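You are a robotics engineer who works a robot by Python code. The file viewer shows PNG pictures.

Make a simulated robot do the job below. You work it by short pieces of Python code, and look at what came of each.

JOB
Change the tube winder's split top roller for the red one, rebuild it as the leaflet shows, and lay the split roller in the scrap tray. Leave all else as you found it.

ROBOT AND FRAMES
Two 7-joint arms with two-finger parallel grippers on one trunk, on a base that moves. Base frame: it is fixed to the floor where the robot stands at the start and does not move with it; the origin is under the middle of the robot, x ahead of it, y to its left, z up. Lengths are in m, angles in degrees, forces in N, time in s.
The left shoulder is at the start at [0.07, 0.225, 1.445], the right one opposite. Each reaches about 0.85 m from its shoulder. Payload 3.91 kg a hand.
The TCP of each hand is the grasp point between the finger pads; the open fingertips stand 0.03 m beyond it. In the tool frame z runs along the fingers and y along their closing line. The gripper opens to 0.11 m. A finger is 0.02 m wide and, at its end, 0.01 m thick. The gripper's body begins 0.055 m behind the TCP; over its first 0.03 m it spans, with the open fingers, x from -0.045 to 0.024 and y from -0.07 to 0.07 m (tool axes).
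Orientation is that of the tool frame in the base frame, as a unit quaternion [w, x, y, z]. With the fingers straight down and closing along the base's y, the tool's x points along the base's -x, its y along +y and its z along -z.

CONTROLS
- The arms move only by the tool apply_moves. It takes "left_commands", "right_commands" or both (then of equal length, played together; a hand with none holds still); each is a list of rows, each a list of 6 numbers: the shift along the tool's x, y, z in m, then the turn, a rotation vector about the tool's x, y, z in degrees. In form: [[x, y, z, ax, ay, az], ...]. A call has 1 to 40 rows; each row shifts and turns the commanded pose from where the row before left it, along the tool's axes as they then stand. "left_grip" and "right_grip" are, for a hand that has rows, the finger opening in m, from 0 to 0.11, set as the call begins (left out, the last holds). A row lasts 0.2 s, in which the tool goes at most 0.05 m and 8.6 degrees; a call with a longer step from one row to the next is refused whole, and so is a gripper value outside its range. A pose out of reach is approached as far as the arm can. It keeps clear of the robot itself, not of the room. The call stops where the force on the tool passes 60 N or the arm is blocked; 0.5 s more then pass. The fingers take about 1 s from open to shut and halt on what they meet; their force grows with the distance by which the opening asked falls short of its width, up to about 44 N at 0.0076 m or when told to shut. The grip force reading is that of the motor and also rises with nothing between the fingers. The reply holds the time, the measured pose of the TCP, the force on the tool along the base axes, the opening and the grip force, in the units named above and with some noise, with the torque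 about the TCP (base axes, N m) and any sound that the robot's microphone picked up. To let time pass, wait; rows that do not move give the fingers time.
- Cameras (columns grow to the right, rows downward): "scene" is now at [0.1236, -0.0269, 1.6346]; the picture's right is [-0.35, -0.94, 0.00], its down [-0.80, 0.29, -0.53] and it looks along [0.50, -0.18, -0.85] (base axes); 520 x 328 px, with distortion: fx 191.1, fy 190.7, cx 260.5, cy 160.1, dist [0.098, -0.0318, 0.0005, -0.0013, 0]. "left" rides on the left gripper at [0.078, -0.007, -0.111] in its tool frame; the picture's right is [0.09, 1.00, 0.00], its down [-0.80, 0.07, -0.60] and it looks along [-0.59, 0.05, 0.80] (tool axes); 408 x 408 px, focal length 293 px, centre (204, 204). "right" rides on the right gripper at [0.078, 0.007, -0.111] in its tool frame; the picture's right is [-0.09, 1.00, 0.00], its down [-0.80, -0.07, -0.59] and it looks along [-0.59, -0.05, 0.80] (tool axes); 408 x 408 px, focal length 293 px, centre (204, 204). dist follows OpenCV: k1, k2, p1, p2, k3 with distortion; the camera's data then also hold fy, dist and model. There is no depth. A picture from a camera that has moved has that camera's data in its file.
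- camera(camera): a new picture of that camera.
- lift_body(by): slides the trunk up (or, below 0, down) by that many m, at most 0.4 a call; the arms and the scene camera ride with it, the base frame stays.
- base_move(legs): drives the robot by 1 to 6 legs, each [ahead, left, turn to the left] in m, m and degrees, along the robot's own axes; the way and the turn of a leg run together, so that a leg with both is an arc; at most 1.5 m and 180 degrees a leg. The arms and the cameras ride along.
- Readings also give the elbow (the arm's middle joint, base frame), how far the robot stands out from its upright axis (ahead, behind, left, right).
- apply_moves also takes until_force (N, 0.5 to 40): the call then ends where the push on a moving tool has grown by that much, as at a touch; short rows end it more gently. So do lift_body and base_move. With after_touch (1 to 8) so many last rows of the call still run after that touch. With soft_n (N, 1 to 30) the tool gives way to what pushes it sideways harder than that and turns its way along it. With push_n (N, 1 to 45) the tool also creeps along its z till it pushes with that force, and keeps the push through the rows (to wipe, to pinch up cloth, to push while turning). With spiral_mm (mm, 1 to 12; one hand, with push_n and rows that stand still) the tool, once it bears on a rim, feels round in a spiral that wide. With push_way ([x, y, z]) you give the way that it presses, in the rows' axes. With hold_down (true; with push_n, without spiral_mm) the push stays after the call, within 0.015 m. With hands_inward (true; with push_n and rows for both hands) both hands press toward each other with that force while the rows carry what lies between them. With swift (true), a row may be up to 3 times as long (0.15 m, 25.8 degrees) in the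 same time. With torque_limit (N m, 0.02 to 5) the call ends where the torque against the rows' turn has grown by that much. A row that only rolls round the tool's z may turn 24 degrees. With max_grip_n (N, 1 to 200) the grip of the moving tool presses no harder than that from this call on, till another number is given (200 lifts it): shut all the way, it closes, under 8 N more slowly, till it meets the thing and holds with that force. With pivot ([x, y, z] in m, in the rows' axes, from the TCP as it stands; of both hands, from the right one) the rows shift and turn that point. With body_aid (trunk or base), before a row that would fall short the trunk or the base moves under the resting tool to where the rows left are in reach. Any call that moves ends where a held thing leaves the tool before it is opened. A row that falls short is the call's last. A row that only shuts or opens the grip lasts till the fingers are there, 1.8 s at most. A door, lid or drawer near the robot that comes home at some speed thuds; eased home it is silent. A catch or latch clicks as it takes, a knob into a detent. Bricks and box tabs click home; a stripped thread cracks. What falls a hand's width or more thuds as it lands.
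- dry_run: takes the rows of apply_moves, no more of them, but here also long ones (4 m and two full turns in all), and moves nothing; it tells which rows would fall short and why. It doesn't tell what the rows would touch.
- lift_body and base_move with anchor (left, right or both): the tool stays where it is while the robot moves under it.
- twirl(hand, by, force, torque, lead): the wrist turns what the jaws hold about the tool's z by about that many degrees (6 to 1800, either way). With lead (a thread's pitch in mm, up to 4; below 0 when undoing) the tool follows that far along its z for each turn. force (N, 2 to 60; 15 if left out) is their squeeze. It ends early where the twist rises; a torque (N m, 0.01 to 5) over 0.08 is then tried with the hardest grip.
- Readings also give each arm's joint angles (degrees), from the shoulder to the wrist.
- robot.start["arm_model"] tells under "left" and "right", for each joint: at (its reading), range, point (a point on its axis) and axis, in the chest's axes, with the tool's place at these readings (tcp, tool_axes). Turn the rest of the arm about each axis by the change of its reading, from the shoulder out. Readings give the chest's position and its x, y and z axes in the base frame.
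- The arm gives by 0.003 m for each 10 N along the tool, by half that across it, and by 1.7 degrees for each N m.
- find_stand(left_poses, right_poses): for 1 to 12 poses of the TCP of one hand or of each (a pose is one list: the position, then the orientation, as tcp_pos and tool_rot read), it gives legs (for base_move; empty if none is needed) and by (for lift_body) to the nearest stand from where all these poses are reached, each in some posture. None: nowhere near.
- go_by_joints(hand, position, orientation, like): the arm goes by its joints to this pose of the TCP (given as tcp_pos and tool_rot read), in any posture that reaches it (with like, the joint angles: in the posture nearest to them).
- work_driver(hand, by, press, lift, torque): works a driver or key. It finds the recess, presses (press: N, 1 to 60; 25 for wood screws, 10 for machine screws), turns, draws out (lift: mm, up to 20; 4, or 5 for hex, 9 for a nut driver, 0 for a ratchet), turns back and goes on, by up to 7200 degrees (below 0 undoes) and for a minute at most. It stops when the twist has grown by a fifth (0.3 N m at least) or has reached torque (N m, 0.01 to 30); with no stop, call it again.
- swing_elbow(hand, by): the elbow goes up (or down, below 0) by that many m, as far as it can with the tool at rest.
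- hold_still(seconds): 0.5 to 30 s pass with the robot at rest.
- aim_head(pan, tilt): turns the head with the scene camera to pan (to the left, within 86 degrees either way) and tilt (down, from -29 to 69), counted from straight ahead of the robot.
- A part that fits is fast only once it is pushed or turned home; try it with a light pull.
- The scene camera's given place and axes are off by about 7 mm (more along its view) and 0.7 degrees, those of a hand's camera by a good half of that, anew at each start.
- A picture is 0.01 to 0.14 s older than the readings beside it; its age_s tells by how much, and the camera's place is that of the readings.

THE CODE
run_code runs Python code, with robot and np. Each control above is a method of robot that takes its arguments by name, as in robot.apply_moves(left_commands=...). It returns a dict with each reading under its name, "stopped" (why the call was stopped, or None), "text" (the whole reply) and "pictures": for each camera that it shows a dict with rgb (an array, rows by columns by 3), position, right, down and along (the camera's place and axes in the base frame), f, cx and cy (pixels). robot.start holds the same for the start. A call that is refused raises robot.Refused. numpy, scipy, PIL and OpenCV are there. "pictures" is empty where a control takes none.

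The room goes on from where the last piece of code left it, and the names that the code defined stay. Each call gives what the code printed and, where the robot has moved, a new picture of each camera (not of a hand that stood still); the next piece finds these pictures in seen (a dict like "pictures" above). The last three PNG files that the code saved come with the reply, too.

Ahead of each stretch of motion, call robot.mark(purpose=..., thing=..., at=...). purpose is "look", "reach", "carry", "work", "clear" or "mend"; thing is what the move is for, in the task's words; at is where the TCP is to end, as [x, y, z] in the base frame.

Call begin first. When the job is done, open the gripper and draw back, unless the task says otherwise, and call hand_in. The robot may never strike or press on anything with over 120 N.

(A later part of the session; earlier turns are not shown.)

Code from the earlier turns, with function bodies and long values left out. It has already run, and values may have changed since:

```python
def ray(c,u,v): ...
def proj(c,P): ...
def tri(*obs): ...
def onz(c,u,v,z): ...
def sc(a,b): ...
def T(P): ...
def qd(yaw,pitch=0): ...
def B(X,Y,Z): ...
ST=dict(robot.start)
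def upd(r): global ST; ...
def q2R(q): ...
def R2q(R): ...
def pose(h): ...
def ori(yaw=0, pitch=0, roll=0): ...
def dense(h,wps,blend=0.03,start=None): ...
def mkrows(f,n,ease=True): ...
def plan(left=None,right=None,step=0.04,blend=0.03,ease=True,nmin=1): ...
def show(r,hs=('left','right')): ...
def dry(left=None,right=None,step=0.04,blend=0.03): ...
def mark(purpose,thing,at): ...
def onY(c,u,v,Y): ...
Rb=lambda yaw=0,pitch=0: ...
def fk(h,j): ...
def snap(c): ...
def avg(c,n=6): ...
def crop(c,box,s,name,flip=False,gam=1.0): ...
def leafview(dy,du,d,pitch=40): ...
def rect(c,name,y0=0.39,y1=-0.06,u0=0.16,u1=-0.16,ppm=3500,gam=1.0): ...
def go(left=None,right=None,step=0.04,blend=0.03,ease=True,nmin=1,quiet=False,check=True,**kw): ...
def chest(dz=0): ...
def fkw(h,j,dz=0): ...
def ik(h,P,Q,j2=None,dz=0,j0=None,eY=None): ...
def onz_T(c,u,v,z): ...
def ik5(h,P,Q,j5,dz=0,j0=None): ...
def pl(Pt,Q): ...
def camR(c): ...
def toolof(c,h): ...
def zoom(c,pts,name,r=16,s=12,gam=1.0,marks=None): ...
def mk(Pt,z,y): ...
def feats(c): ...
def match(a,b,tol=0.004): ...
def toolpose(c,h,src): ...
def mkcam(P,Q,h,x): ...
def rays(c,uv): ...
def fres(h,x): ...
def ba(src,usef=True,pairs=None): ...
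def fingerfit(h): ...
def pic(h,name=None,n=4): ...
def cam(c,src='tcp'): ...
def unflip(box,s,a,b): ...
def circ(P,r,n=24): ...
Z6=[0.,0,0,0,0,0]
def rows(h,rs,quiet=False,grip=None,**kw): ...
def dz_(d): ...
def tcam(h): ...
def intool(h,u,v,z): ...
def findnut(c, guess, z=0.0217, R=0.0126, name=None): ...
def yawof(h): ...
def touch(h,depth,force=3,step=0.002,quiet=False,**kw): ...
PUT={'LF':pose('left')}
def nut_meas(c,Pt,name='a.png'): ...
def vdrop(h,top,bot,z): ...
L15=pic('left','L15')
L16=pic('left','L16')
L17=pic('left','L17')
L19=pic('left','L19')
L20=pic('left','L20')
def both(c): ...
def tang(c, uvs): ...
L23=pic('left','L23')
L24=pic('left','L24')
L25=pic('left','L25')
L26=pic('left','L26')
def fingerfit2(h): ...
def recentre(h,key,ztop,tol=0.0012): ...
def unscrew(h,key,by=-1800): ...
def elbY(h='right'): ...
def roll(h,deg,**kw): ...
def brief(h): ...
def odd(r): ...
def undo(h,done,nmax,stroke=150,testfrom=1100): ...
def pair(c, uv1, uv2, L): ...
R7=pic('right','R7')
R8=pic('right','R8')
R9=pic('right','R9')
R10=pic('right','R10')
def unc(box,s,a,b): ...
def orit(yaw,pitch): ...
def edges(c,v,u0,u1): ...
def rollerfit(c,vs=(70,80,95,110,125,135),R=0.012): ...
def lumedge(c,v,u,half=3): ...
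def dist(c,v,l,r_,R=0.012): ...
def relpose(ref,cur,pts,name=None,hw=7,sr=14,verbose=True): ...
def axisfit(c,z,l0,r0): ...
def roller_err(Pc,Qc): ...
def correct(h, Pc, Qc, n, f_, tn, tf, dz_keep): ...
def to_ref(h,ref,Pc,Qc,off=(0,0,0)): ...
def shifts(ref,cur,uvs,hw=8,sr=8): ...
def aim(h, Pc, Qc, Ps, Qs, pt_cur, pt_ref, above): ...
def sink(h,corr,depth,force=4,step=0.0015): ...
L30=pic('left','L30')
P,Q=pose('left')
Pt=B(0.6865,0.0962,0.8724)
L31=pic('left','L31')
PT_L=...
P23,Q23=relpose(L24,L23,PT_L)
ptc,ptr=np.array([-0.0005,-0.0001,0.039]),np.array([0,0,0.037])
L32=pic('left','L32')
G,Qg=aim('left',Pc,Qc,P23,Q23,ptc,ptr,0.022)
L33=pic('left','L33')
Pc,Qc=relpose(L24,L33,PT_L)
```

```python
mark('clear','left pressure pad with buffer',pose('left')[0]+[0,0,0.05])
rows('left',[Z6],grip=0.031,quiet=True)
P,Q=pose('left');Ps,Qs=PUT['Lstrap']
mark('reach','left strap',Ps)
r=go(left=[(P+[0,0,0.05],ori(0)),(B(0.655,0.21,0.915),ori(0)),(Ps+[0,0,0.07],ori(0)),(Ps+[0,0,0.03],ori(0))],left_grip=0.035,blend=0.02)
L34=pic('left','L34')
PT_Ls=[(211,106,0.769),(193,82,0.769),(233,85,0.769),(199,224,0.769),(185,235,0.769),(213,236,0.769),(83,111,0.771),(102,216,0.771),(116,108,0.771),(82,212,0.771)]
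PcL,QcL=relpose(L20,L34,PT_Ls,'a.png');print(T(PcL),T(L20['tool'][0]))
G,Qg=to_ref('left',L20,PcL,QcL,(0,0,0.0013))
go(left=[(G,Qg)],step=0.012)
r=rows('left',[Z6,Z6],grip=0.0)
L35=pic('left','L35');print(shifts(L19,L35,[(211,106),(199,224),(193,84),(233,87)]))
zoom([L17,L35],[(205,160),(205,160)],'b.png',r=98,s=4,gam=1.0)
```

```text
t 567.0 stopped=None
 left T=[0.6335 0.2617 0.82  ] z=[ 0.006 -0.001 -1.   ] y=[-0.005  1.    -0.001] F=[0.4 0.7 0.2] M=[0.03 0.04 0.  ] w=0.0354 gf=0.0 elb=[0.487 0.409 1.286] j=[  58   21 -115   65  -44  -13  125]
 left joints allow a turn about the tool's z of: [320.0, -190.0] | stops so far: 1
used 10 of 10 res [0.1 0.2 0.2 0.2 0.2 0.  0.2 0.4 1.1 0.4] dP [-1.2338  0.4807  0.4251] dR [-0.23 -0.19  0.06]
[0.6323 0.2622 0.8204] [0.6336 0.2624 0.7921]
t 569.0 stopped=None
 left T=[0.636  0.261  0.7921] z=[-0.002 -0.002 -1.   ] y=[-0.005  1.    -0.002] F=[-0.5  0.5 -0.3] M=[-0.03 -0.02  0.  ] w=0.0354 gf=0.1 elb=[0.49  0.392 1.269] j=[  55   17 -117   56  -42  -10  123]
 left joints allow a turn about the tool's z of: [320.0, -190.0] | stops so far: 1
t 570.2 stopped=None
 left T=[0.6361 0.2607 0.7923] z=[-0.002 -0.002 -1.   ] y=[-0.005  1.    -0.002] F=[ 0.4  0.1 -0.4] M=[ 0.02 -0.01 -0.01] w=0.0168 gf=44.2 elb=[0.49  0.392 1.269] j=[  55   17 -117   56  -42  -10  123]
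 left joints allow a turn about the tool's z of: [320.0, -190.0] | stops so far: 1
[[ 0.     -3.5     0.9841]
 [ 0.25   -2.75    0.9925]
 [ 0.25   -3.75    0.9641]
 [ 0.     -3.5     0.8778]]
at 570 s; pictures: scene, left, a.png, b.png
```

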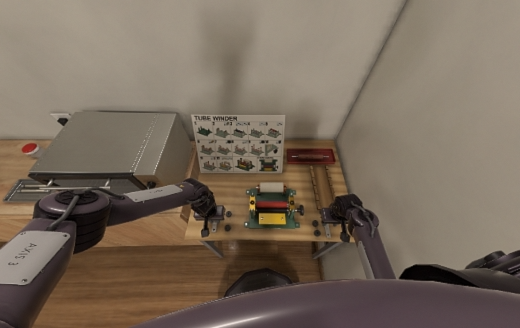

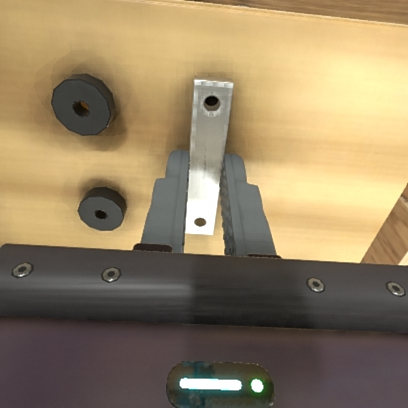

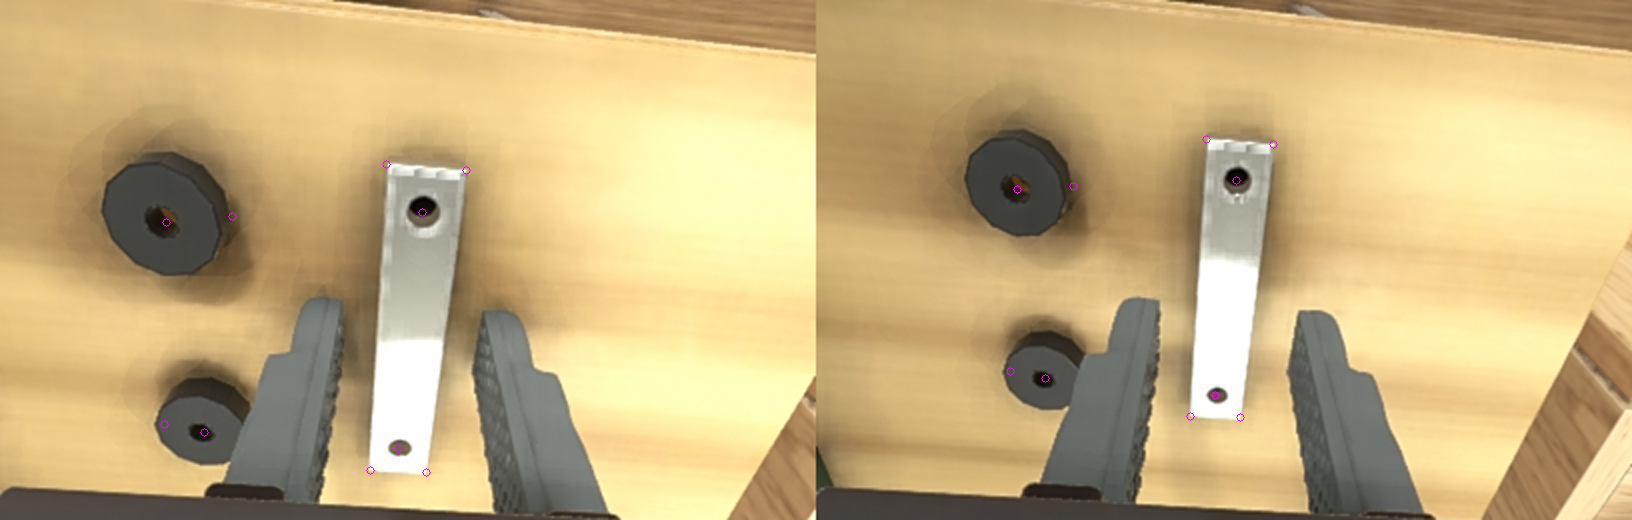

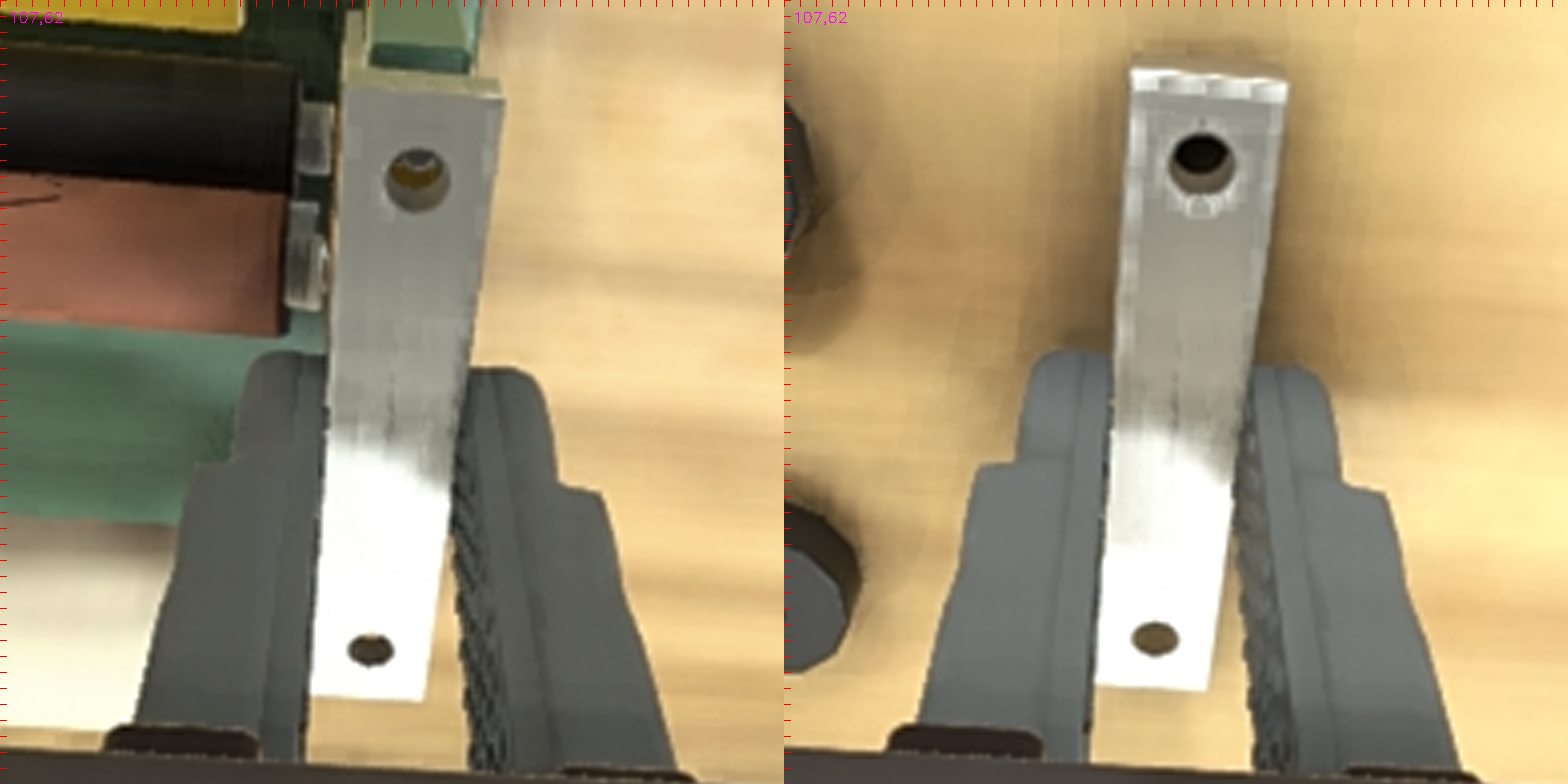

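```python
def pair_tool(h,uv1,uv2,L):
    tc=tcam(h);o,d1=ray(tc,*uv1);_,d2=ray(tc,*uv2);a=d1/d1[2];b_=d2/d2[2];t=L/np.linalg.norm(a-b_);return o+t*a,o+t*b_
h17=[(107+417.5/4,62+180/4),(107+370.5/4,62+650/4)];h35=[(107+(1201.5-784)/4,62+164/4),(107+(1155.5-784)/4,62+639/4)]
H17=pair_tool('left',*h17,0.072);HL=pair_tool('left',*h35,0.072);print(H17,HL)
SL=pair(L16,(107+(1207-784)/4,52+247/4),(107+(1158-784)/4,52+731/4),0.072);print('studs in L16',SL)
P16,Q16=L16['tool'];print('holes at removal',T(P16+Q16.apply(H17[0])),T(P16+Q16.apply(H17[1])))
P,Q=pose('left');Pt=B(0.6885,0.0958,0.887)
mark('carry','left strap',Pt)
r=go(left=[(P+[0,0,0.06],ori(0)),(B(0.665,0.19,0.922),ori(0)),(Pt+[0,0,0.036],ori(0)),(Pt+[0,0,0.026],ori(0))],step=0.035,blend=0.02)
L36=pic('left','L36')
PT_L16=[(138,36,0.812),(165,77,0.814),(178,88,0.802),(255,15,0.767),(267,35,0.765),(352,95,0.771),(385,5,0.771),(200,52,0.79),(221,55,0.79),(36,174,0.785),(26,192,0.80),(184,105,0.802),(231,34,0.773)]
Pc,Qc=relpose(L16,L36,PT_L16,'a.png');print(T(Pc))
def hole_err(Pc,Qc,H,S):
    a=[Pc+Qc.apply(x) for x in H];print('holes - studs (mm)',[((T(x)-s)*1000).round(2) for x,s in zip(a,S)]);return a
a=hole_err(Pc,Qc,HL,SL)
zoom([L17,L36],[(205,150),(205,150)],'b.png',r=98,s=4,gam=1.0)
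```

```text
(array([0.0353, 0.0002, 0.0251]), array([-0.0367,  0.0001,  0.0251])) (array([0.037 , 0.    , 0.0258]), array([-0.035 ,  0.0001,  0.0258]))
studs in L16 (array([0.651 , 0.0963, 0.871 ]), array([0.723 , 0.0962, 0.871 ]))
holes at removal [0.6515 0.0959 0.8608] [0.7235 0.0956 0.8614]
t 572.7 stopped=None
 left T=[0.6876 0.0942 0.9146] z=[-0.004  0.002 -1.   ] y=[0.005 1.    0.002] F=[-0.4  0.  -0.8] M=[-0.02  0.01 -0.01] w=0.0168 gf=43.8 elb=[0.537 0.302 1.31 ] j=[  65   -1 -108   58  -62  -13  139]
 left joints allow a turn about the tool's z of: [340.0, -140.0] | stops so far: 1
used 13 of 13 res [0.3 0.2 0.2 0.2 0.5 0.3 0.4 0.5 0.5 0.5 0.8 0.3 0. ] dP [ 0.4052  1.7209 -2.5622] dR [-0.01 -0.11  0.1 ]
[0.688  0.0959 0.912 ]
holes - studs (mm) [array([-0.09, -0.17, 15.32]), array([-0.09, -0.27, 15.15])]
at 573 s; pictures: scene, left, a.png, b.png
```

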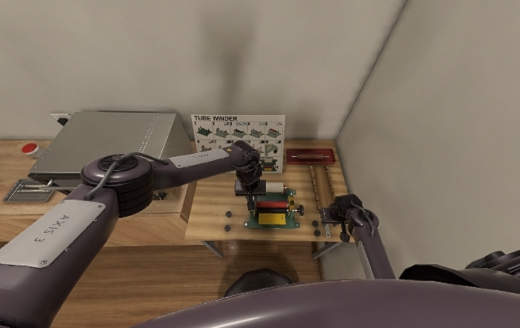

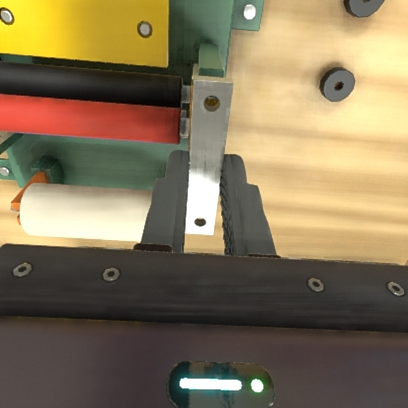

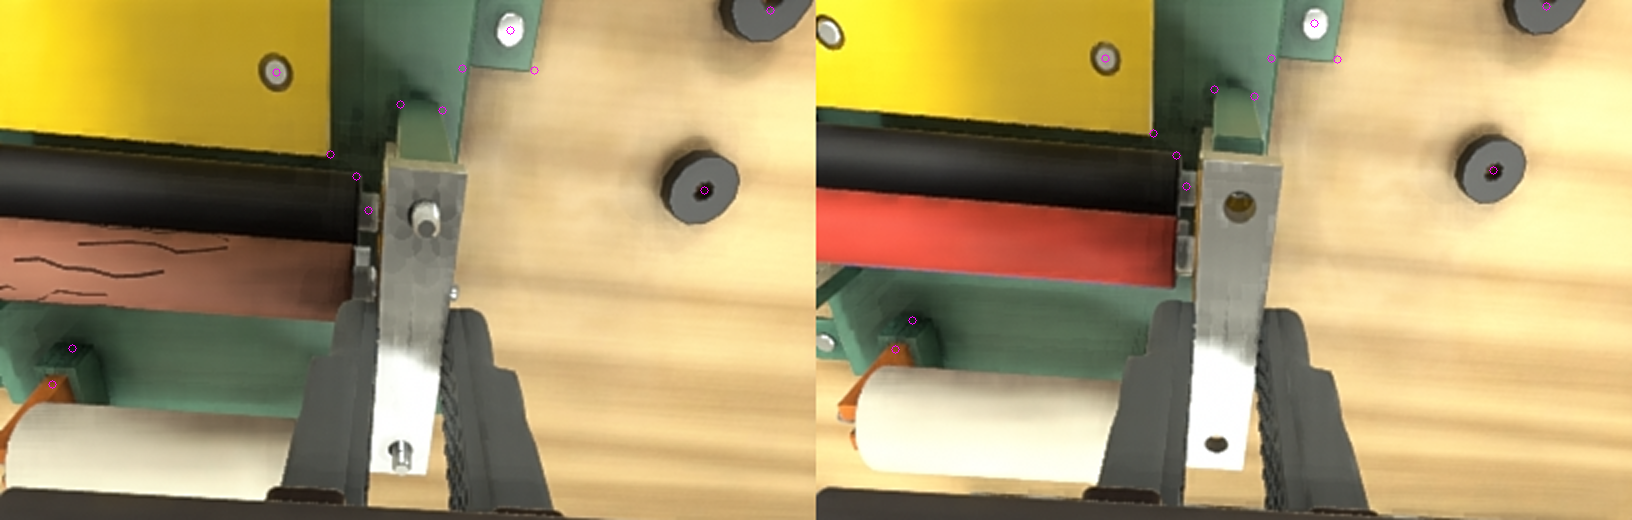

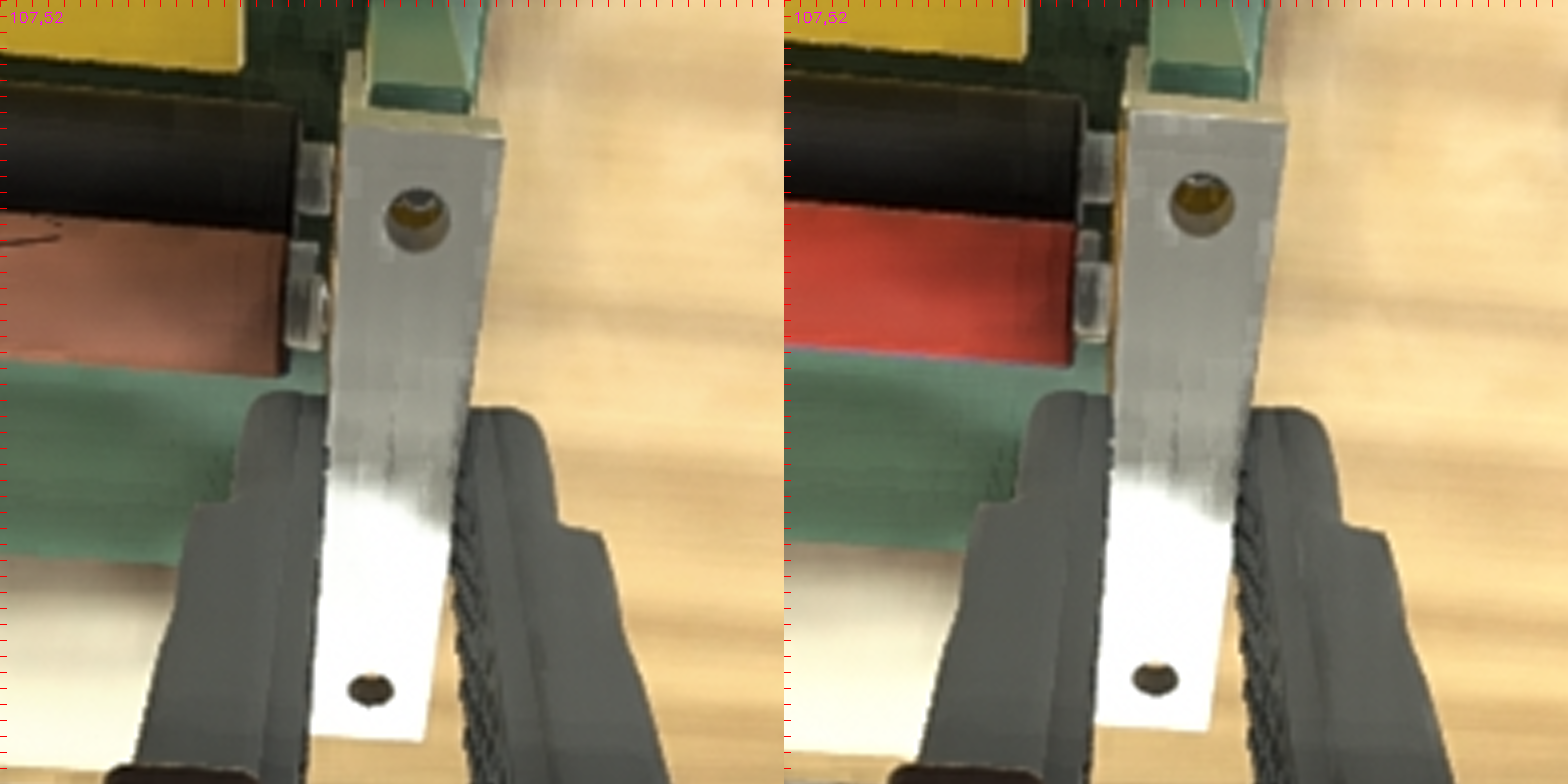

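```python
r=sink('left',(0.0002,0.0002),0.030)
L37=pic('left','L37');Pc,Qc=relpose(L16,L37,PT_L16);a=hole_err(Pc,Qc,HL,SL)
zoom([L16,L37],[(205,150),(205,150)],'b.png',r=98,s=4,gam=1.0)
```

```text
t 576.9 stopped=stopped in row 18 (left hand): the force on the tool changed by as much as was asked; the commanded pose now lies on the row's line, as far along as the tool got
 left T=[0.6881 0.0966 0.8888] z=[-0.004  0.002 -1.   ] y=[0.005 1.    0.002] F=[ 0.4 -0.9 -0.7] M=[-0.02  0.01  0.04] w=0.0168 gf=43.7 elb=[0.534 0.294 1.296] j=[  62   -3 -109   52  -60  -12  136]
 left joints allow a turn about the tool's z of: [330.0, -130.0] | stops so far: 1 | stopped in row 18 (left hand): the force on the tool changed by as much as was asked; the commanded pose now lies on the row's line, as far along as the tool got
used 13 of 13 res [0.3 0.  0.3 0.2 0.  0.5 0.6 0.3 0.2 0.2 0.3 0.8 0. ] dP [ 0.1848  0.1413 -0.701 ] dR [-0.11 -0.09  0.07]
holes - studs (mm) [array([ 0.25,  0.67, -8.61]), array([ 0.25,  0.54, -8.8 ])]
at 577 s; pictures: scene, left, b.png
```

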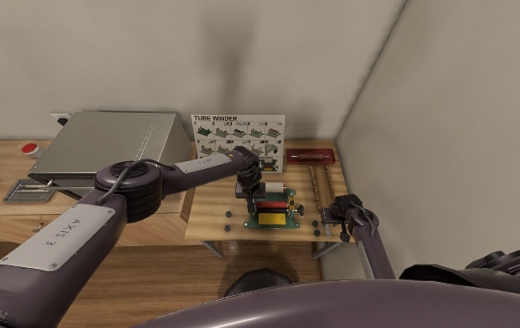

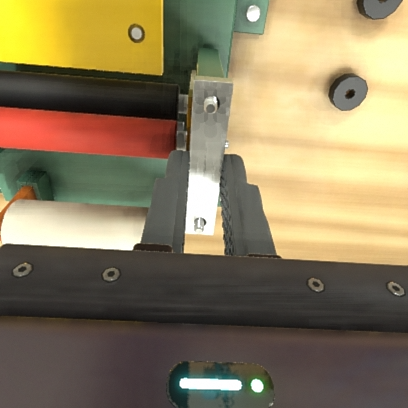

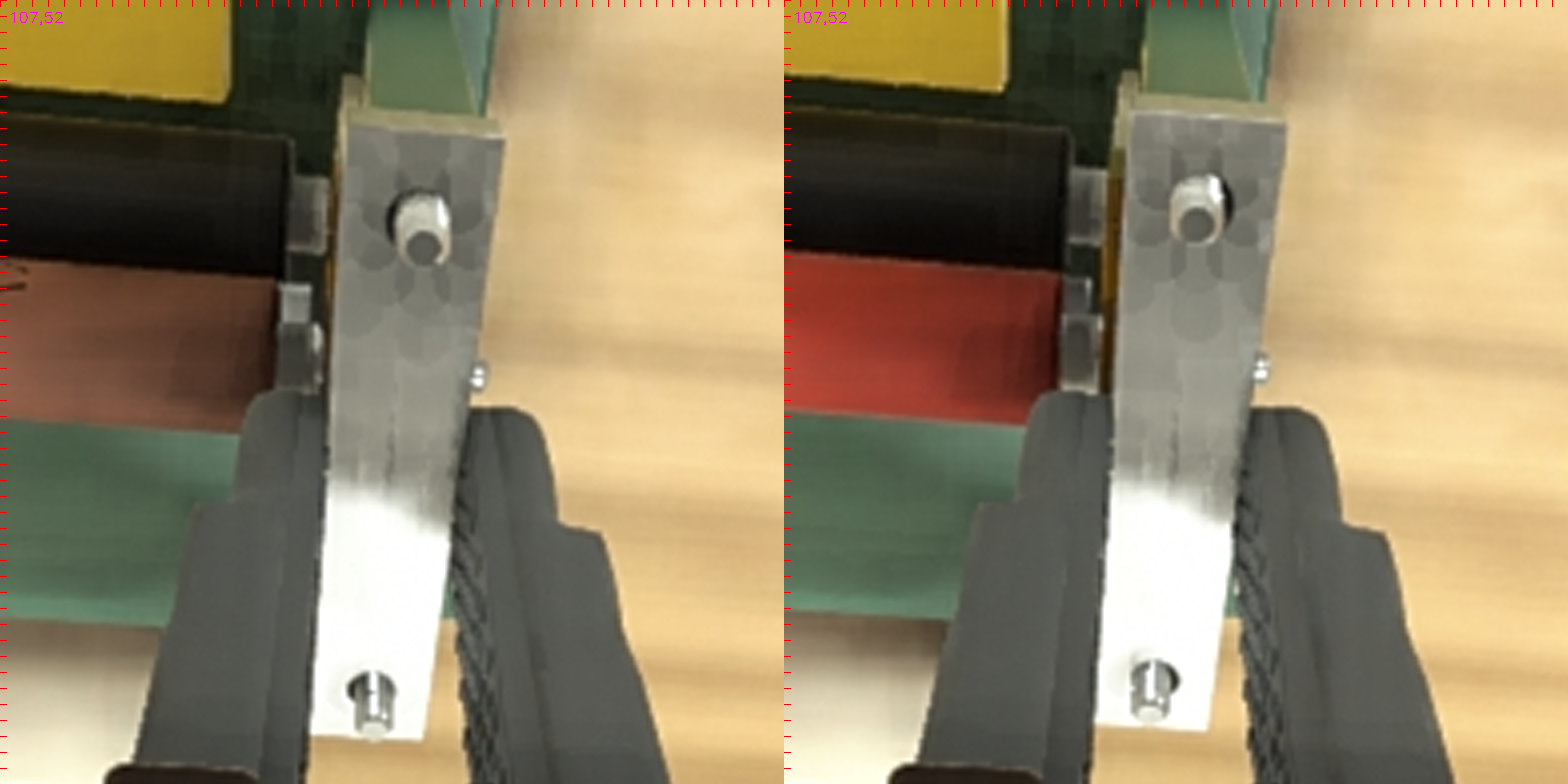

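```python
mark('clear','left strap',pose('left')[0]+[0,0,0.04])
rows('left',[Z6],grip=0.034,quiet=True)
L38=pic('left','L38')
zoom([L15,L38,L15,L38],[(212,105),(212,102),(201,228),(201,224)],'b.png',r=24,s=16,gam=1.3)
```

```text
at 578 s; pictures: scene, left, b.png
```

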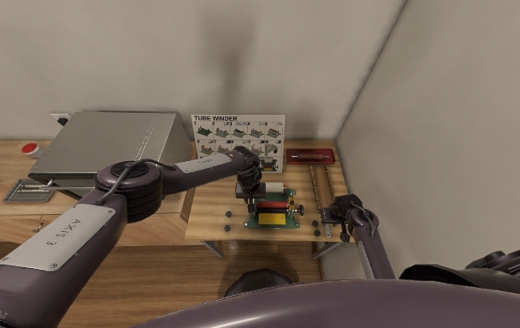

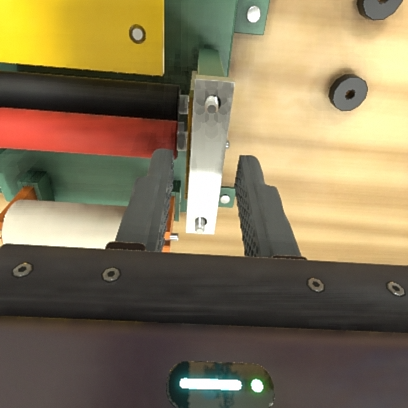

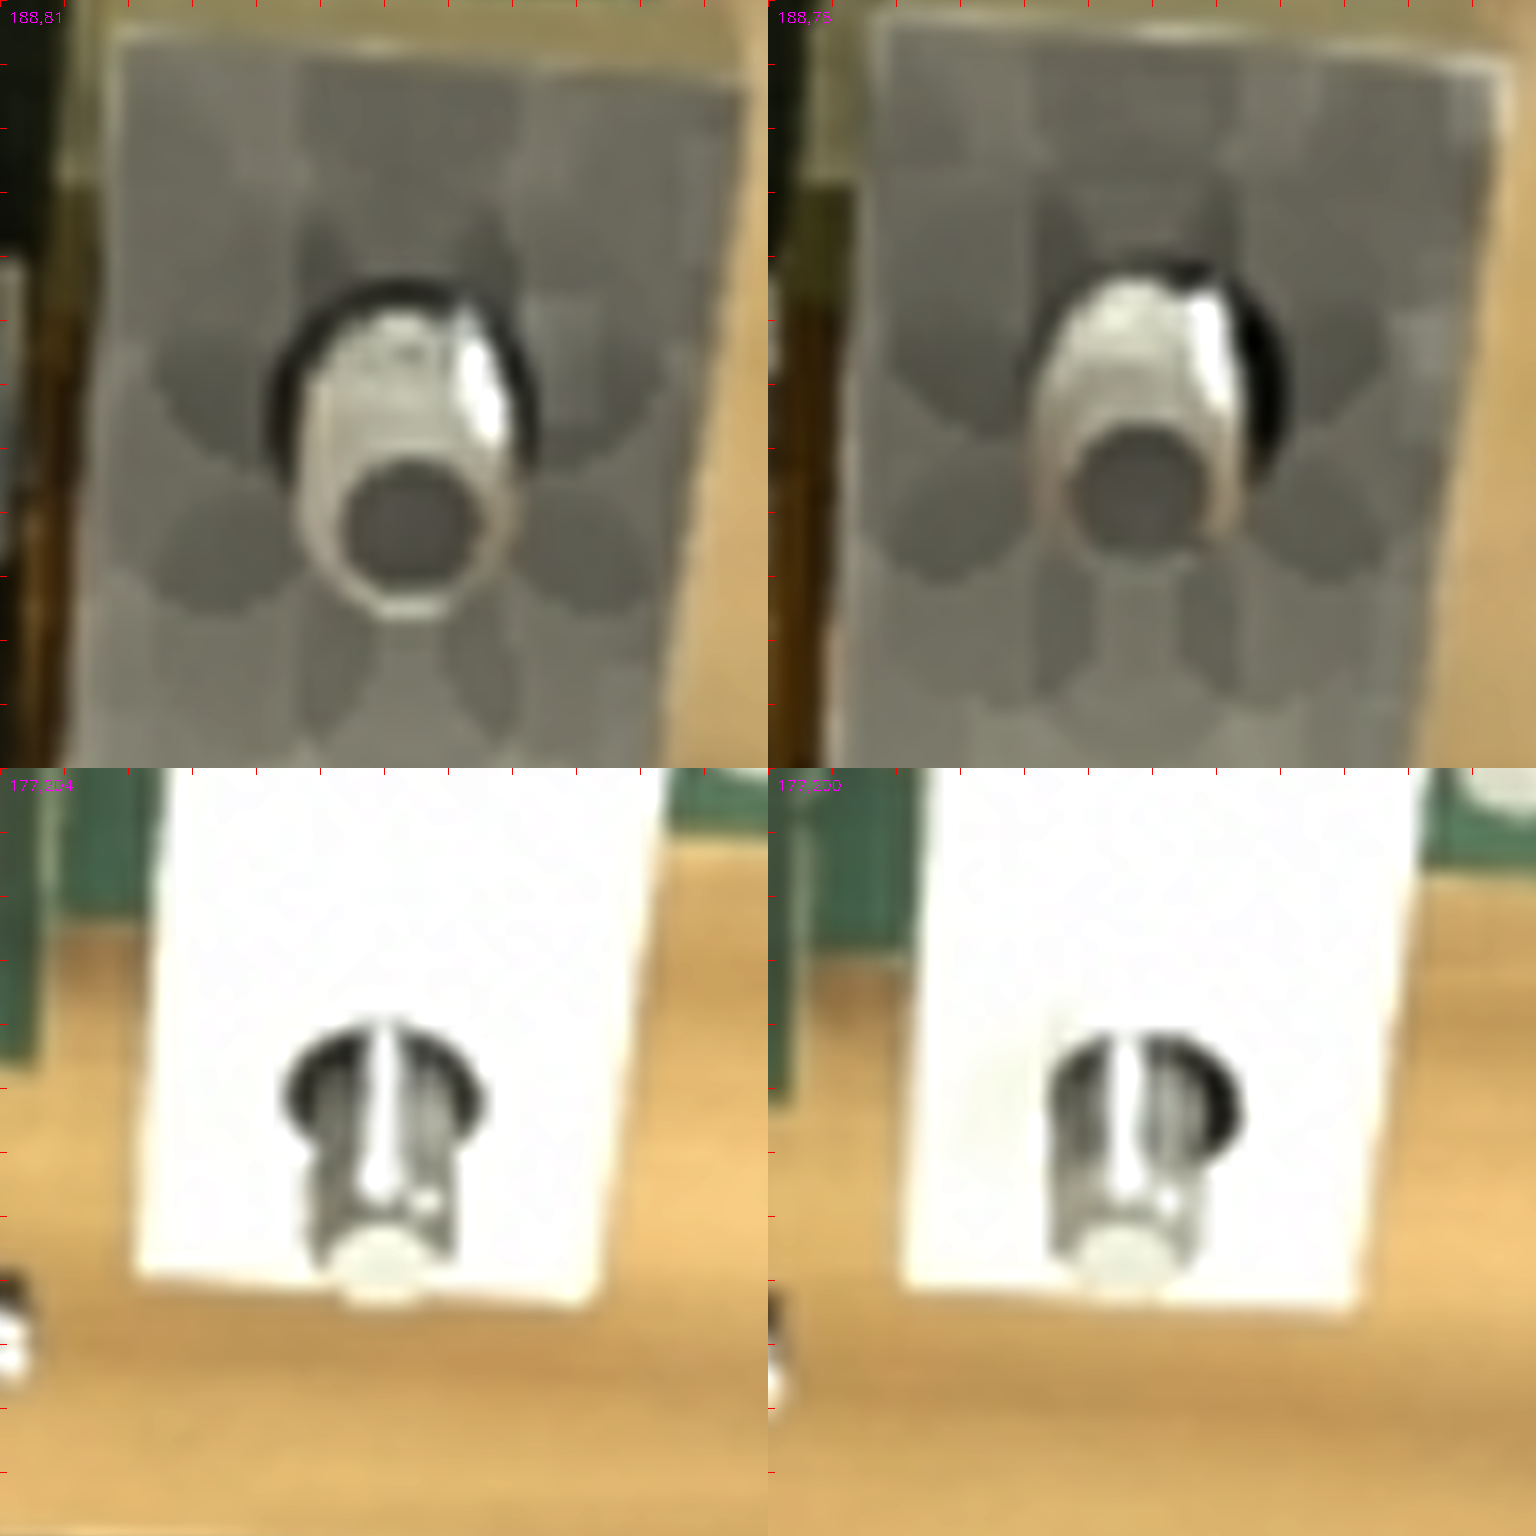

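```python
R38=pic('right','R38')
PT_Rs=[(188,90,0.769),(166,68,0.769),(207,64,0.769),(204,218,0.769),(191,230,0.769),(219,229,0.769),(293,95,0.771),(267,97,0.771),(291,174,0.771),(290,192,0.771)]
PcR,QcR=relpose(R10,R38,PT_Rs,'a.png');print(T(PcR),T(R10['tool'][0]))
G,Qg=to_ref('right',R10,PcR,QcR,(0,0,0.0003))
P,Q=pose('left');Pn,Qn=PUT['LF'];Pn=Pn+Qn.apply([-0.002,0,0])
mark('reach','left front thumb nut',Pn)
r=go(left=[(P+[0,0,0.036],ori(0)),(B(0.625,0.18,0.915),ori(5)),(Pn+[0,0,0.07],ori(0)),(Pn+[0,0,0.028],ori(0))],left_grip=0.04,blend=0.02)
mark('reach','right strap',G)
go(right=[(G,Qg)],step=0.012)
r=rows('right',[Z6,Z6],grip=0.0)
R39=pic('right','R39');sh=shifts(R9,R39,[(188,90),(204,218),(166,68),(207,64)]);print(sh)
zoom([R9,R39],[(200,145),(200,145)],'b.png',r=98,s=4,gam=1.0)
```

```text
used 10 of 10 res [0.1 0.2 0.1 0.  0.2 0.2 0.3 0.3 0.3 0.6] dP [ 1.2121 -0.2604  0.4326] dR [ 0.26 -0.02  0.06]
[ 0.619  -0.2272  0.8218] [ 0.618  -0.2246  0.7926]
t 579.9 stopped=None
 left T=[0.6063 0.2055 0.8215] z=[-0.001  0.006 -1.   ] y=[-0.003  1.     0.006] F=[-0.2 -0.7  0.4] M=[-0.03  0.03  0.  ] w=0.0398 gf=0.0 elb=[0.494 0.39  1.275] j=[  56   17 -115   69  -47  -19  131]
 left joints allow a turn about the tool's z of: [320.0, -190.0] | stops so far: 1
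t 581.2 stopped=None
 right T=[ 0.6174 -0.223   0.7933] z=[ 0.006 -0.001 -1.   ] y=[-0.001  1.    -0.001] F=[-0.1  0.3 -0.5] M=[0.01 0.02 0.  ] w=0.0333 gf=0.0 elb=[ 0.301 -0.201  1.154] j=[-15   4  16  79 -18 -64  12]
 right joints allow a turn about the tool's z of: [70.0, -310.0] | stops so far: 1
t 582.2 stopped=None
 right T=[ 0.6166 -0.224   0.7928] z=[ 0.006 -0.001 -1.   ] y=[-0.001  1.    -0.001] F=[0.  0.5 0.3] M=[ 0.   -0.02 -0.02] w=0.0168 gf=43.8 elb=[ 0.301 -0.201  1.154] j=[-15   4  16  79 -18 -64  12]
 right joints allow a turn about the tool's z of: [70.0, -310.0] | stops so far: 1
[[ 0.25    0.      0.9926]
 [ 0.     -0.75    0.9925]
 [ 0.5     0.25    0.9836]
 [ 0.25    0.5     0.9724]]
at 582 s; pictures: scene, right, left, a.png, b.png
```

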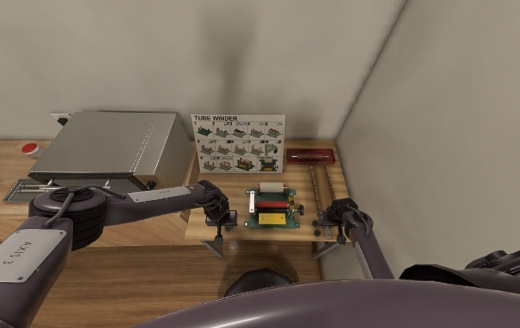

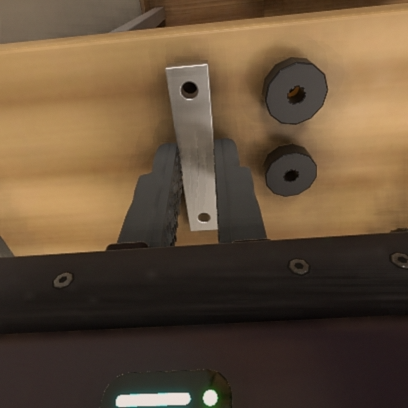

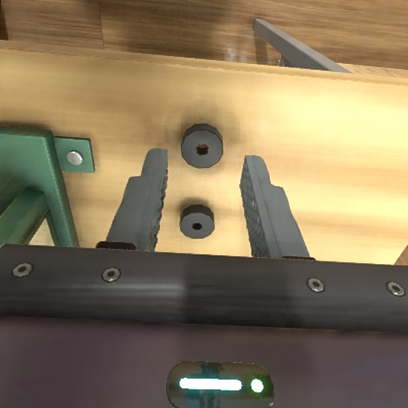

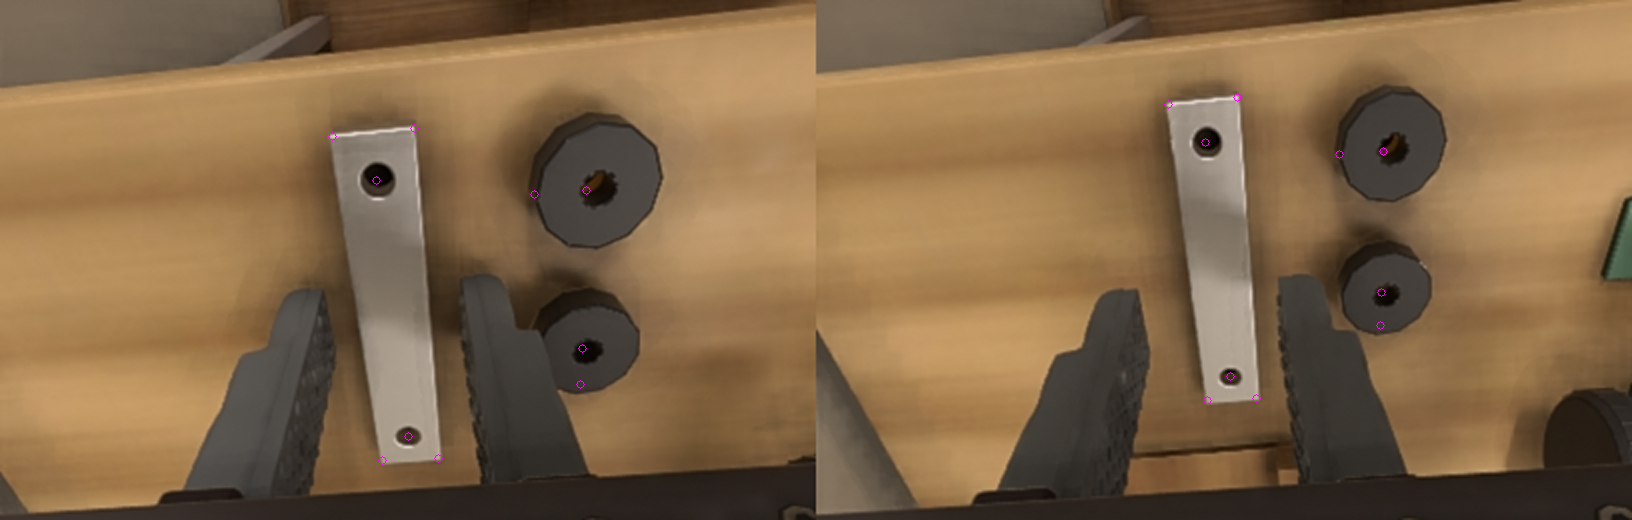

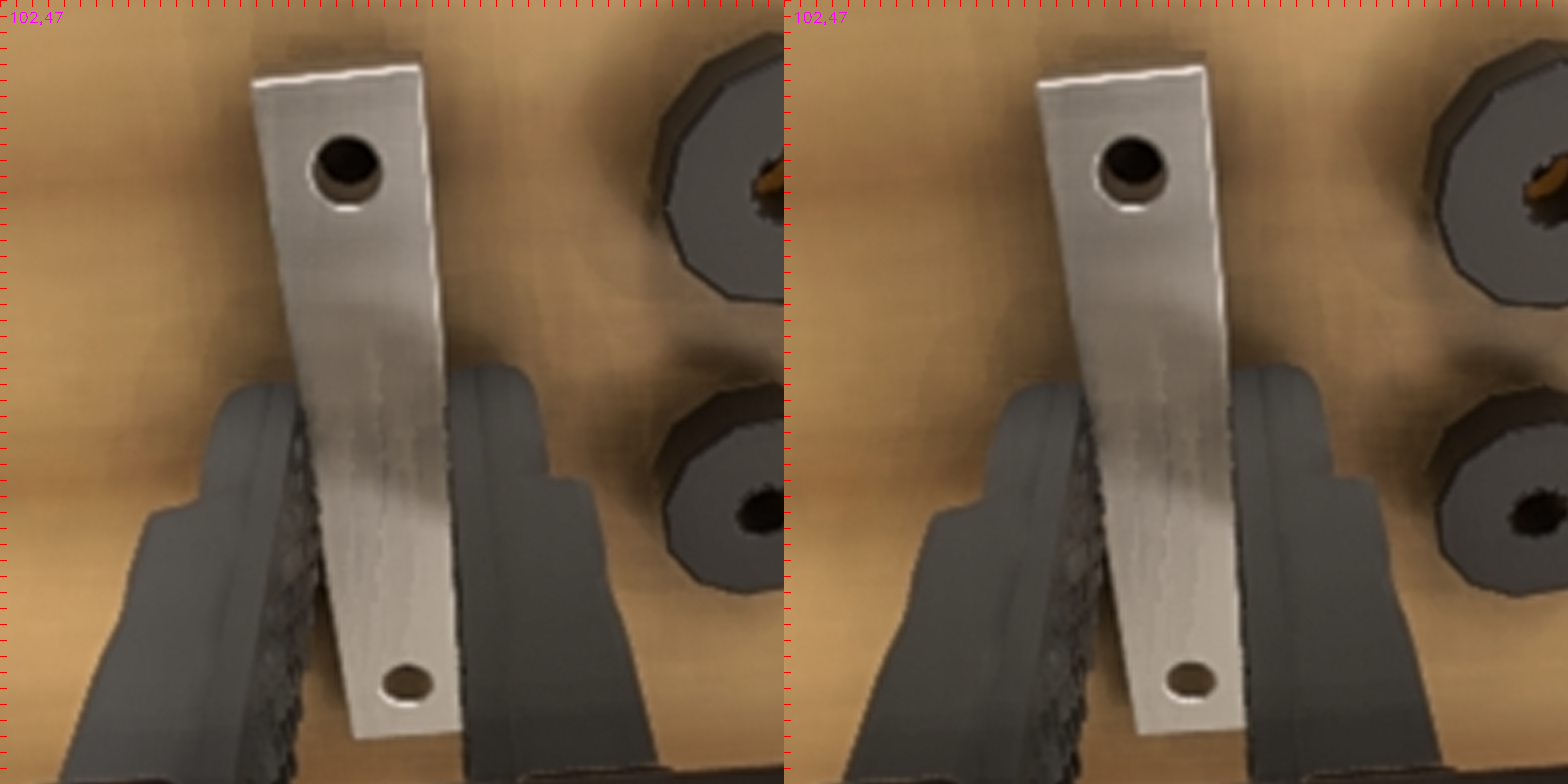

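```python
h9=[(102+346.5/4,47+171/4),(102+407/4,47+683/4)]
HR=pair_tool('right',np.array(h9[0])+sh[0,:2],np.array(h9[1])+sh[1,:2],0.072);H9=pair_tool('right',*h9,0.072);print(HR,H9)
SR=pair(R7,(102+333/4,47+198/4),(102+401/4,47+722/4),0.072);print('studs in R7',SR)
P7,Q7=R7['tool'];print('holes at removal',T(P7+Q7.apply(H9[0])),T(P7+Q7.apply(H9[1])))
P,Q=pose('right');Pt=B(0.6858,-0.0726,0.889)
mark('carry','right strap',Pt)
r=go(right=[(P+[0,0,0.06],ori(0)),(B(0.655,-0.16,0.922),ori(0)),(Pt+[0,0,0.034],ori(0)),(Pt+[0,0,0.023],ori(0))],step=0.035,blend=0.02)
R40=pic('right','R40')
PT_R7=[(267,22,0.812),(241,63,0.814),(225,77,0.802),(124,66,0.823),(148,89,0.802),(157,100,0.802),(41,28,0.771),(48,120,0.775),(217,93,0.802),(200,40,0.79),(181,42,0.79),(375,170,0.785),(125,138,0.80)]
Pc,Qc=relpose(R7,R40,PT_R7,'a.png');print(T(Pc))
a=hole_err(Pc,Qc,HR,SR)
zoom([R8,R40],[(200,145),(200,145)],'b.png',r=98,s=4,gam=1.0)
```

```text
(array([ 0.0355, -0.0001,  0.0265]), array([-0.0365, -0.    ,  0.0265])) (array([ 0.0358, -0.0002,  0.0254]), array([-0.0362,  0.    ,  0.0254]))
studs in R7 (array([ 0.6509, -0.0736,  0.8728]), array([ 0.7229, -0.0734,  0.8728]))
holes at removal [ 0.6505 -0.0725  0.8647] [ 0.7225 -0.0725  0.8648]
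t 584.7 stopped=None
 right T=[ 0.6879 -0.0723  0.9126] z=[-0.002 -0.002 -1.   ] y=[ 0.001  1.    -0.002] F=[0.7 0.1 0. ] M=[-0.01  0.03  0.04] w=0.0168 gf=44.4 elb=[ 0.342 -0.168  1.144] j=[ -6   1  -3  93 -13 -86  27]
 right joints allow a turn about the tool's z of: [180.0, -300.0] | stops so far: 1
used 13 of 13 res [0.3 0.2 0.5 1.8 0.3 0.2 0.4 0.9 0.2 0.5 0.  0.1 1.2] dP [ 0.3123 -0.9969  0.5259] dR [-0.08 -0.06  0.01]
[ 0.6882 -0.0732  0.9131]
holes - studs (mm) [array([ 1.81,  0.15, 13.9 ]), array([ 1.81,  0.01, 13.85])]
at 585 s; pictures: scene, right, a.png, b.png
```

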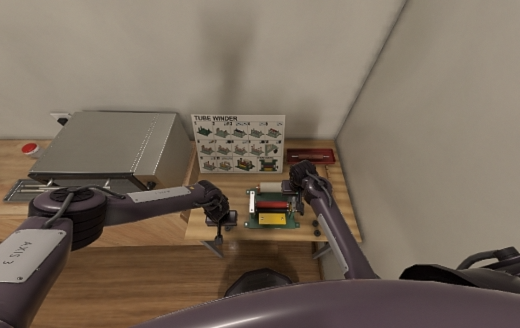

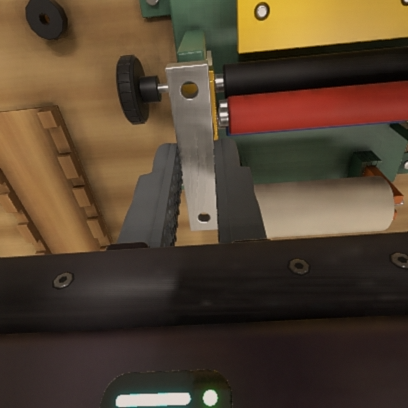

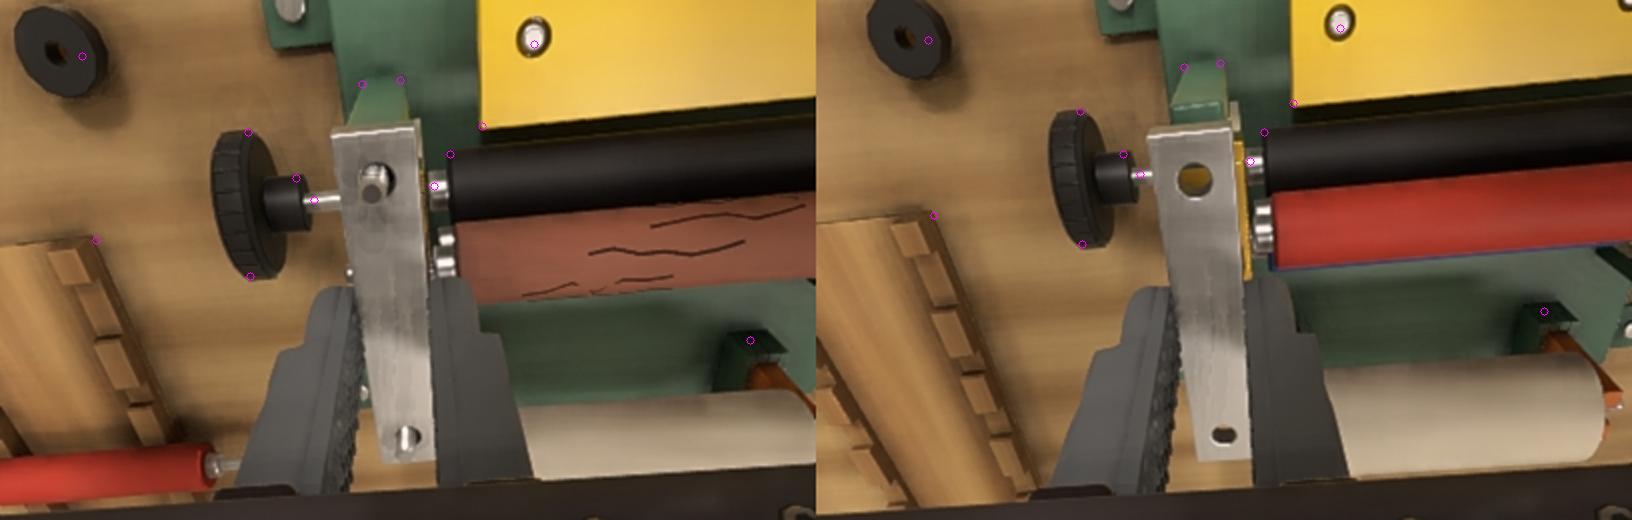

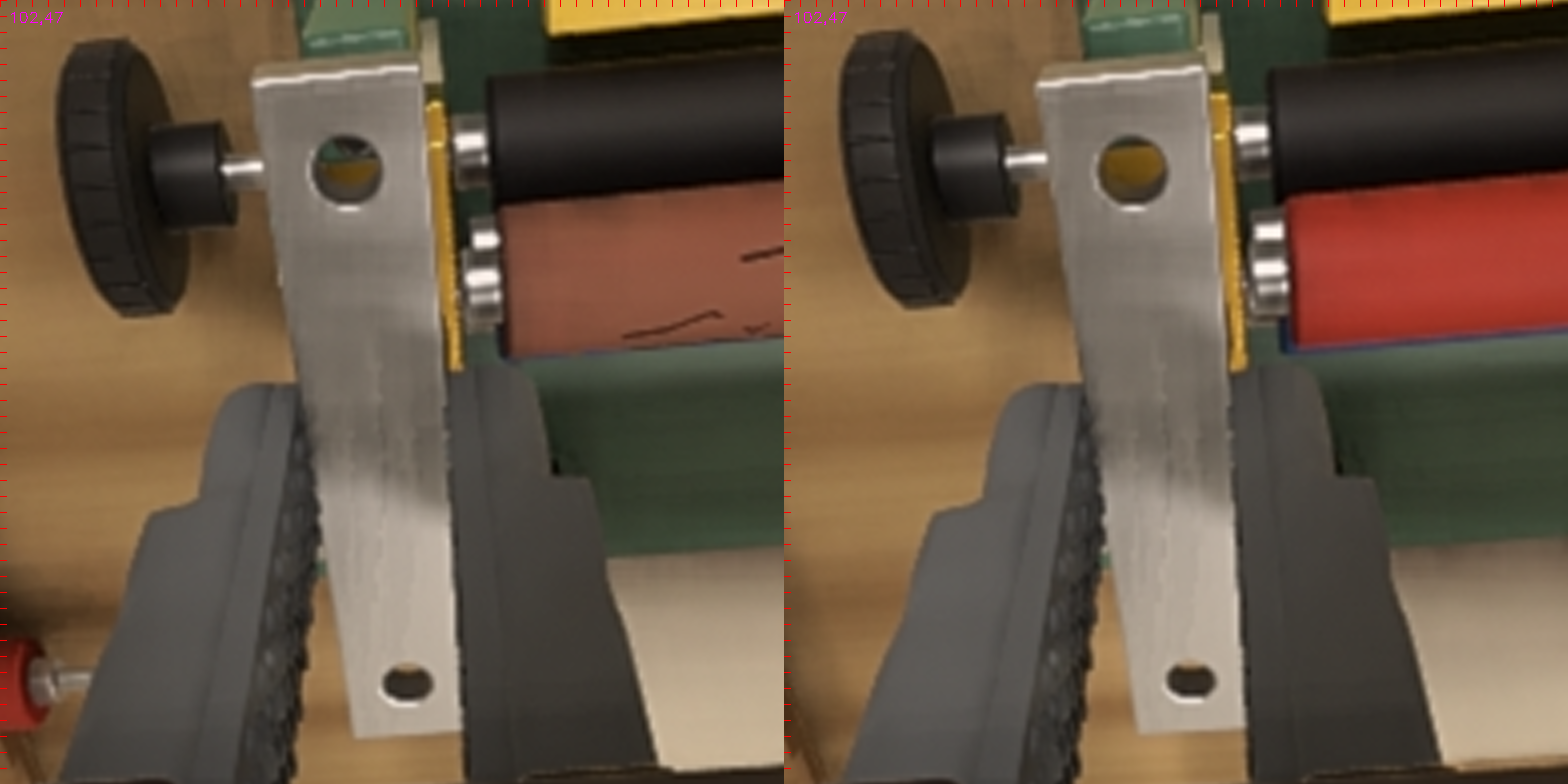

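```python
P,Q=pose('right')
go(right=[(P+B(-0.0019,0.0001,-0.003),Q)],nmin=2,ease=False,quiet=True)
R41=pic('right','R41');Pc,Qc=relpose(R7,R41,PT_R7);a=hole_err(Pc,Qc,HR,SR)
e=(T(a[0])-SR[0]+T(a[1])-SR[1])/2
assert np.abs(e[:2]).max()<0.0015
r=sink('right',(-e[0]*0.7-0.0001,-e[1]*0.7+0.0001),0.025)
R42=pic('right','R42');Pc,Qc=relpose(R7,R42,PT_R7);a=hole_err(Pc,Qc,HR,SR)
zoom([R7,R42],[(200,145),(200,145)],'b.png',r=98,s=4,gam=1.0)
```

```text
used 13 of 13 res [0.3 0.2 0.  1.3 0.3 0.2 0.5 0.7 0.2 0.7 0.  0.1 1.3] dP [ 0.054  -0.0714  1.1934] dR [-0.01 -0.04  0.05]
holes - studs (mm) [array([-0.21,  0.66, 10.78]), array([-0.21,  0.57, 10.7 ])]
t 589.0 stopped=stopped in row 16 (right hand): the force on the tool changed by as much as was asked; the commanded pose now lies on the row's line, as far along as the tool got
 right T=[ 0.6861 -0.0729  0.8893] z=[ 0.    -0.002 -1.   ] y=[ 0.001  1.    -0.002] F=[ 0.1 -0.7 -0.8] M=[-0.02  0.02  0.01] w=0.0168 gf=44.4 elb=[ 0.344 -0.175  1.146] j=[ -6   2  -4  89 -13 -83  27]
 right joints allow a turn about the tool's z of: [140.0, -340.0] | stops so far: 1 | stopped in row 16 (right hand): the force on the tool changed by as much as was asked; the commanded pose now lies on the row's line, as far along as the tool got
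used 13 of 13 res [0.5 0.5 0.3 0.3 0.3 0.3 0.5 0.3 0.3 0.7 0.2 0.2 0.3] dP [0.0869 0.1628 1.8579] dR [ 0.09 -0.18  0.08]
holes - studs (mm) [array([-0.13,  0.71, -8.21]), array([-0.13,  0.66, -7.98])]
at 589 s; pictures: scene, right, b.png
```

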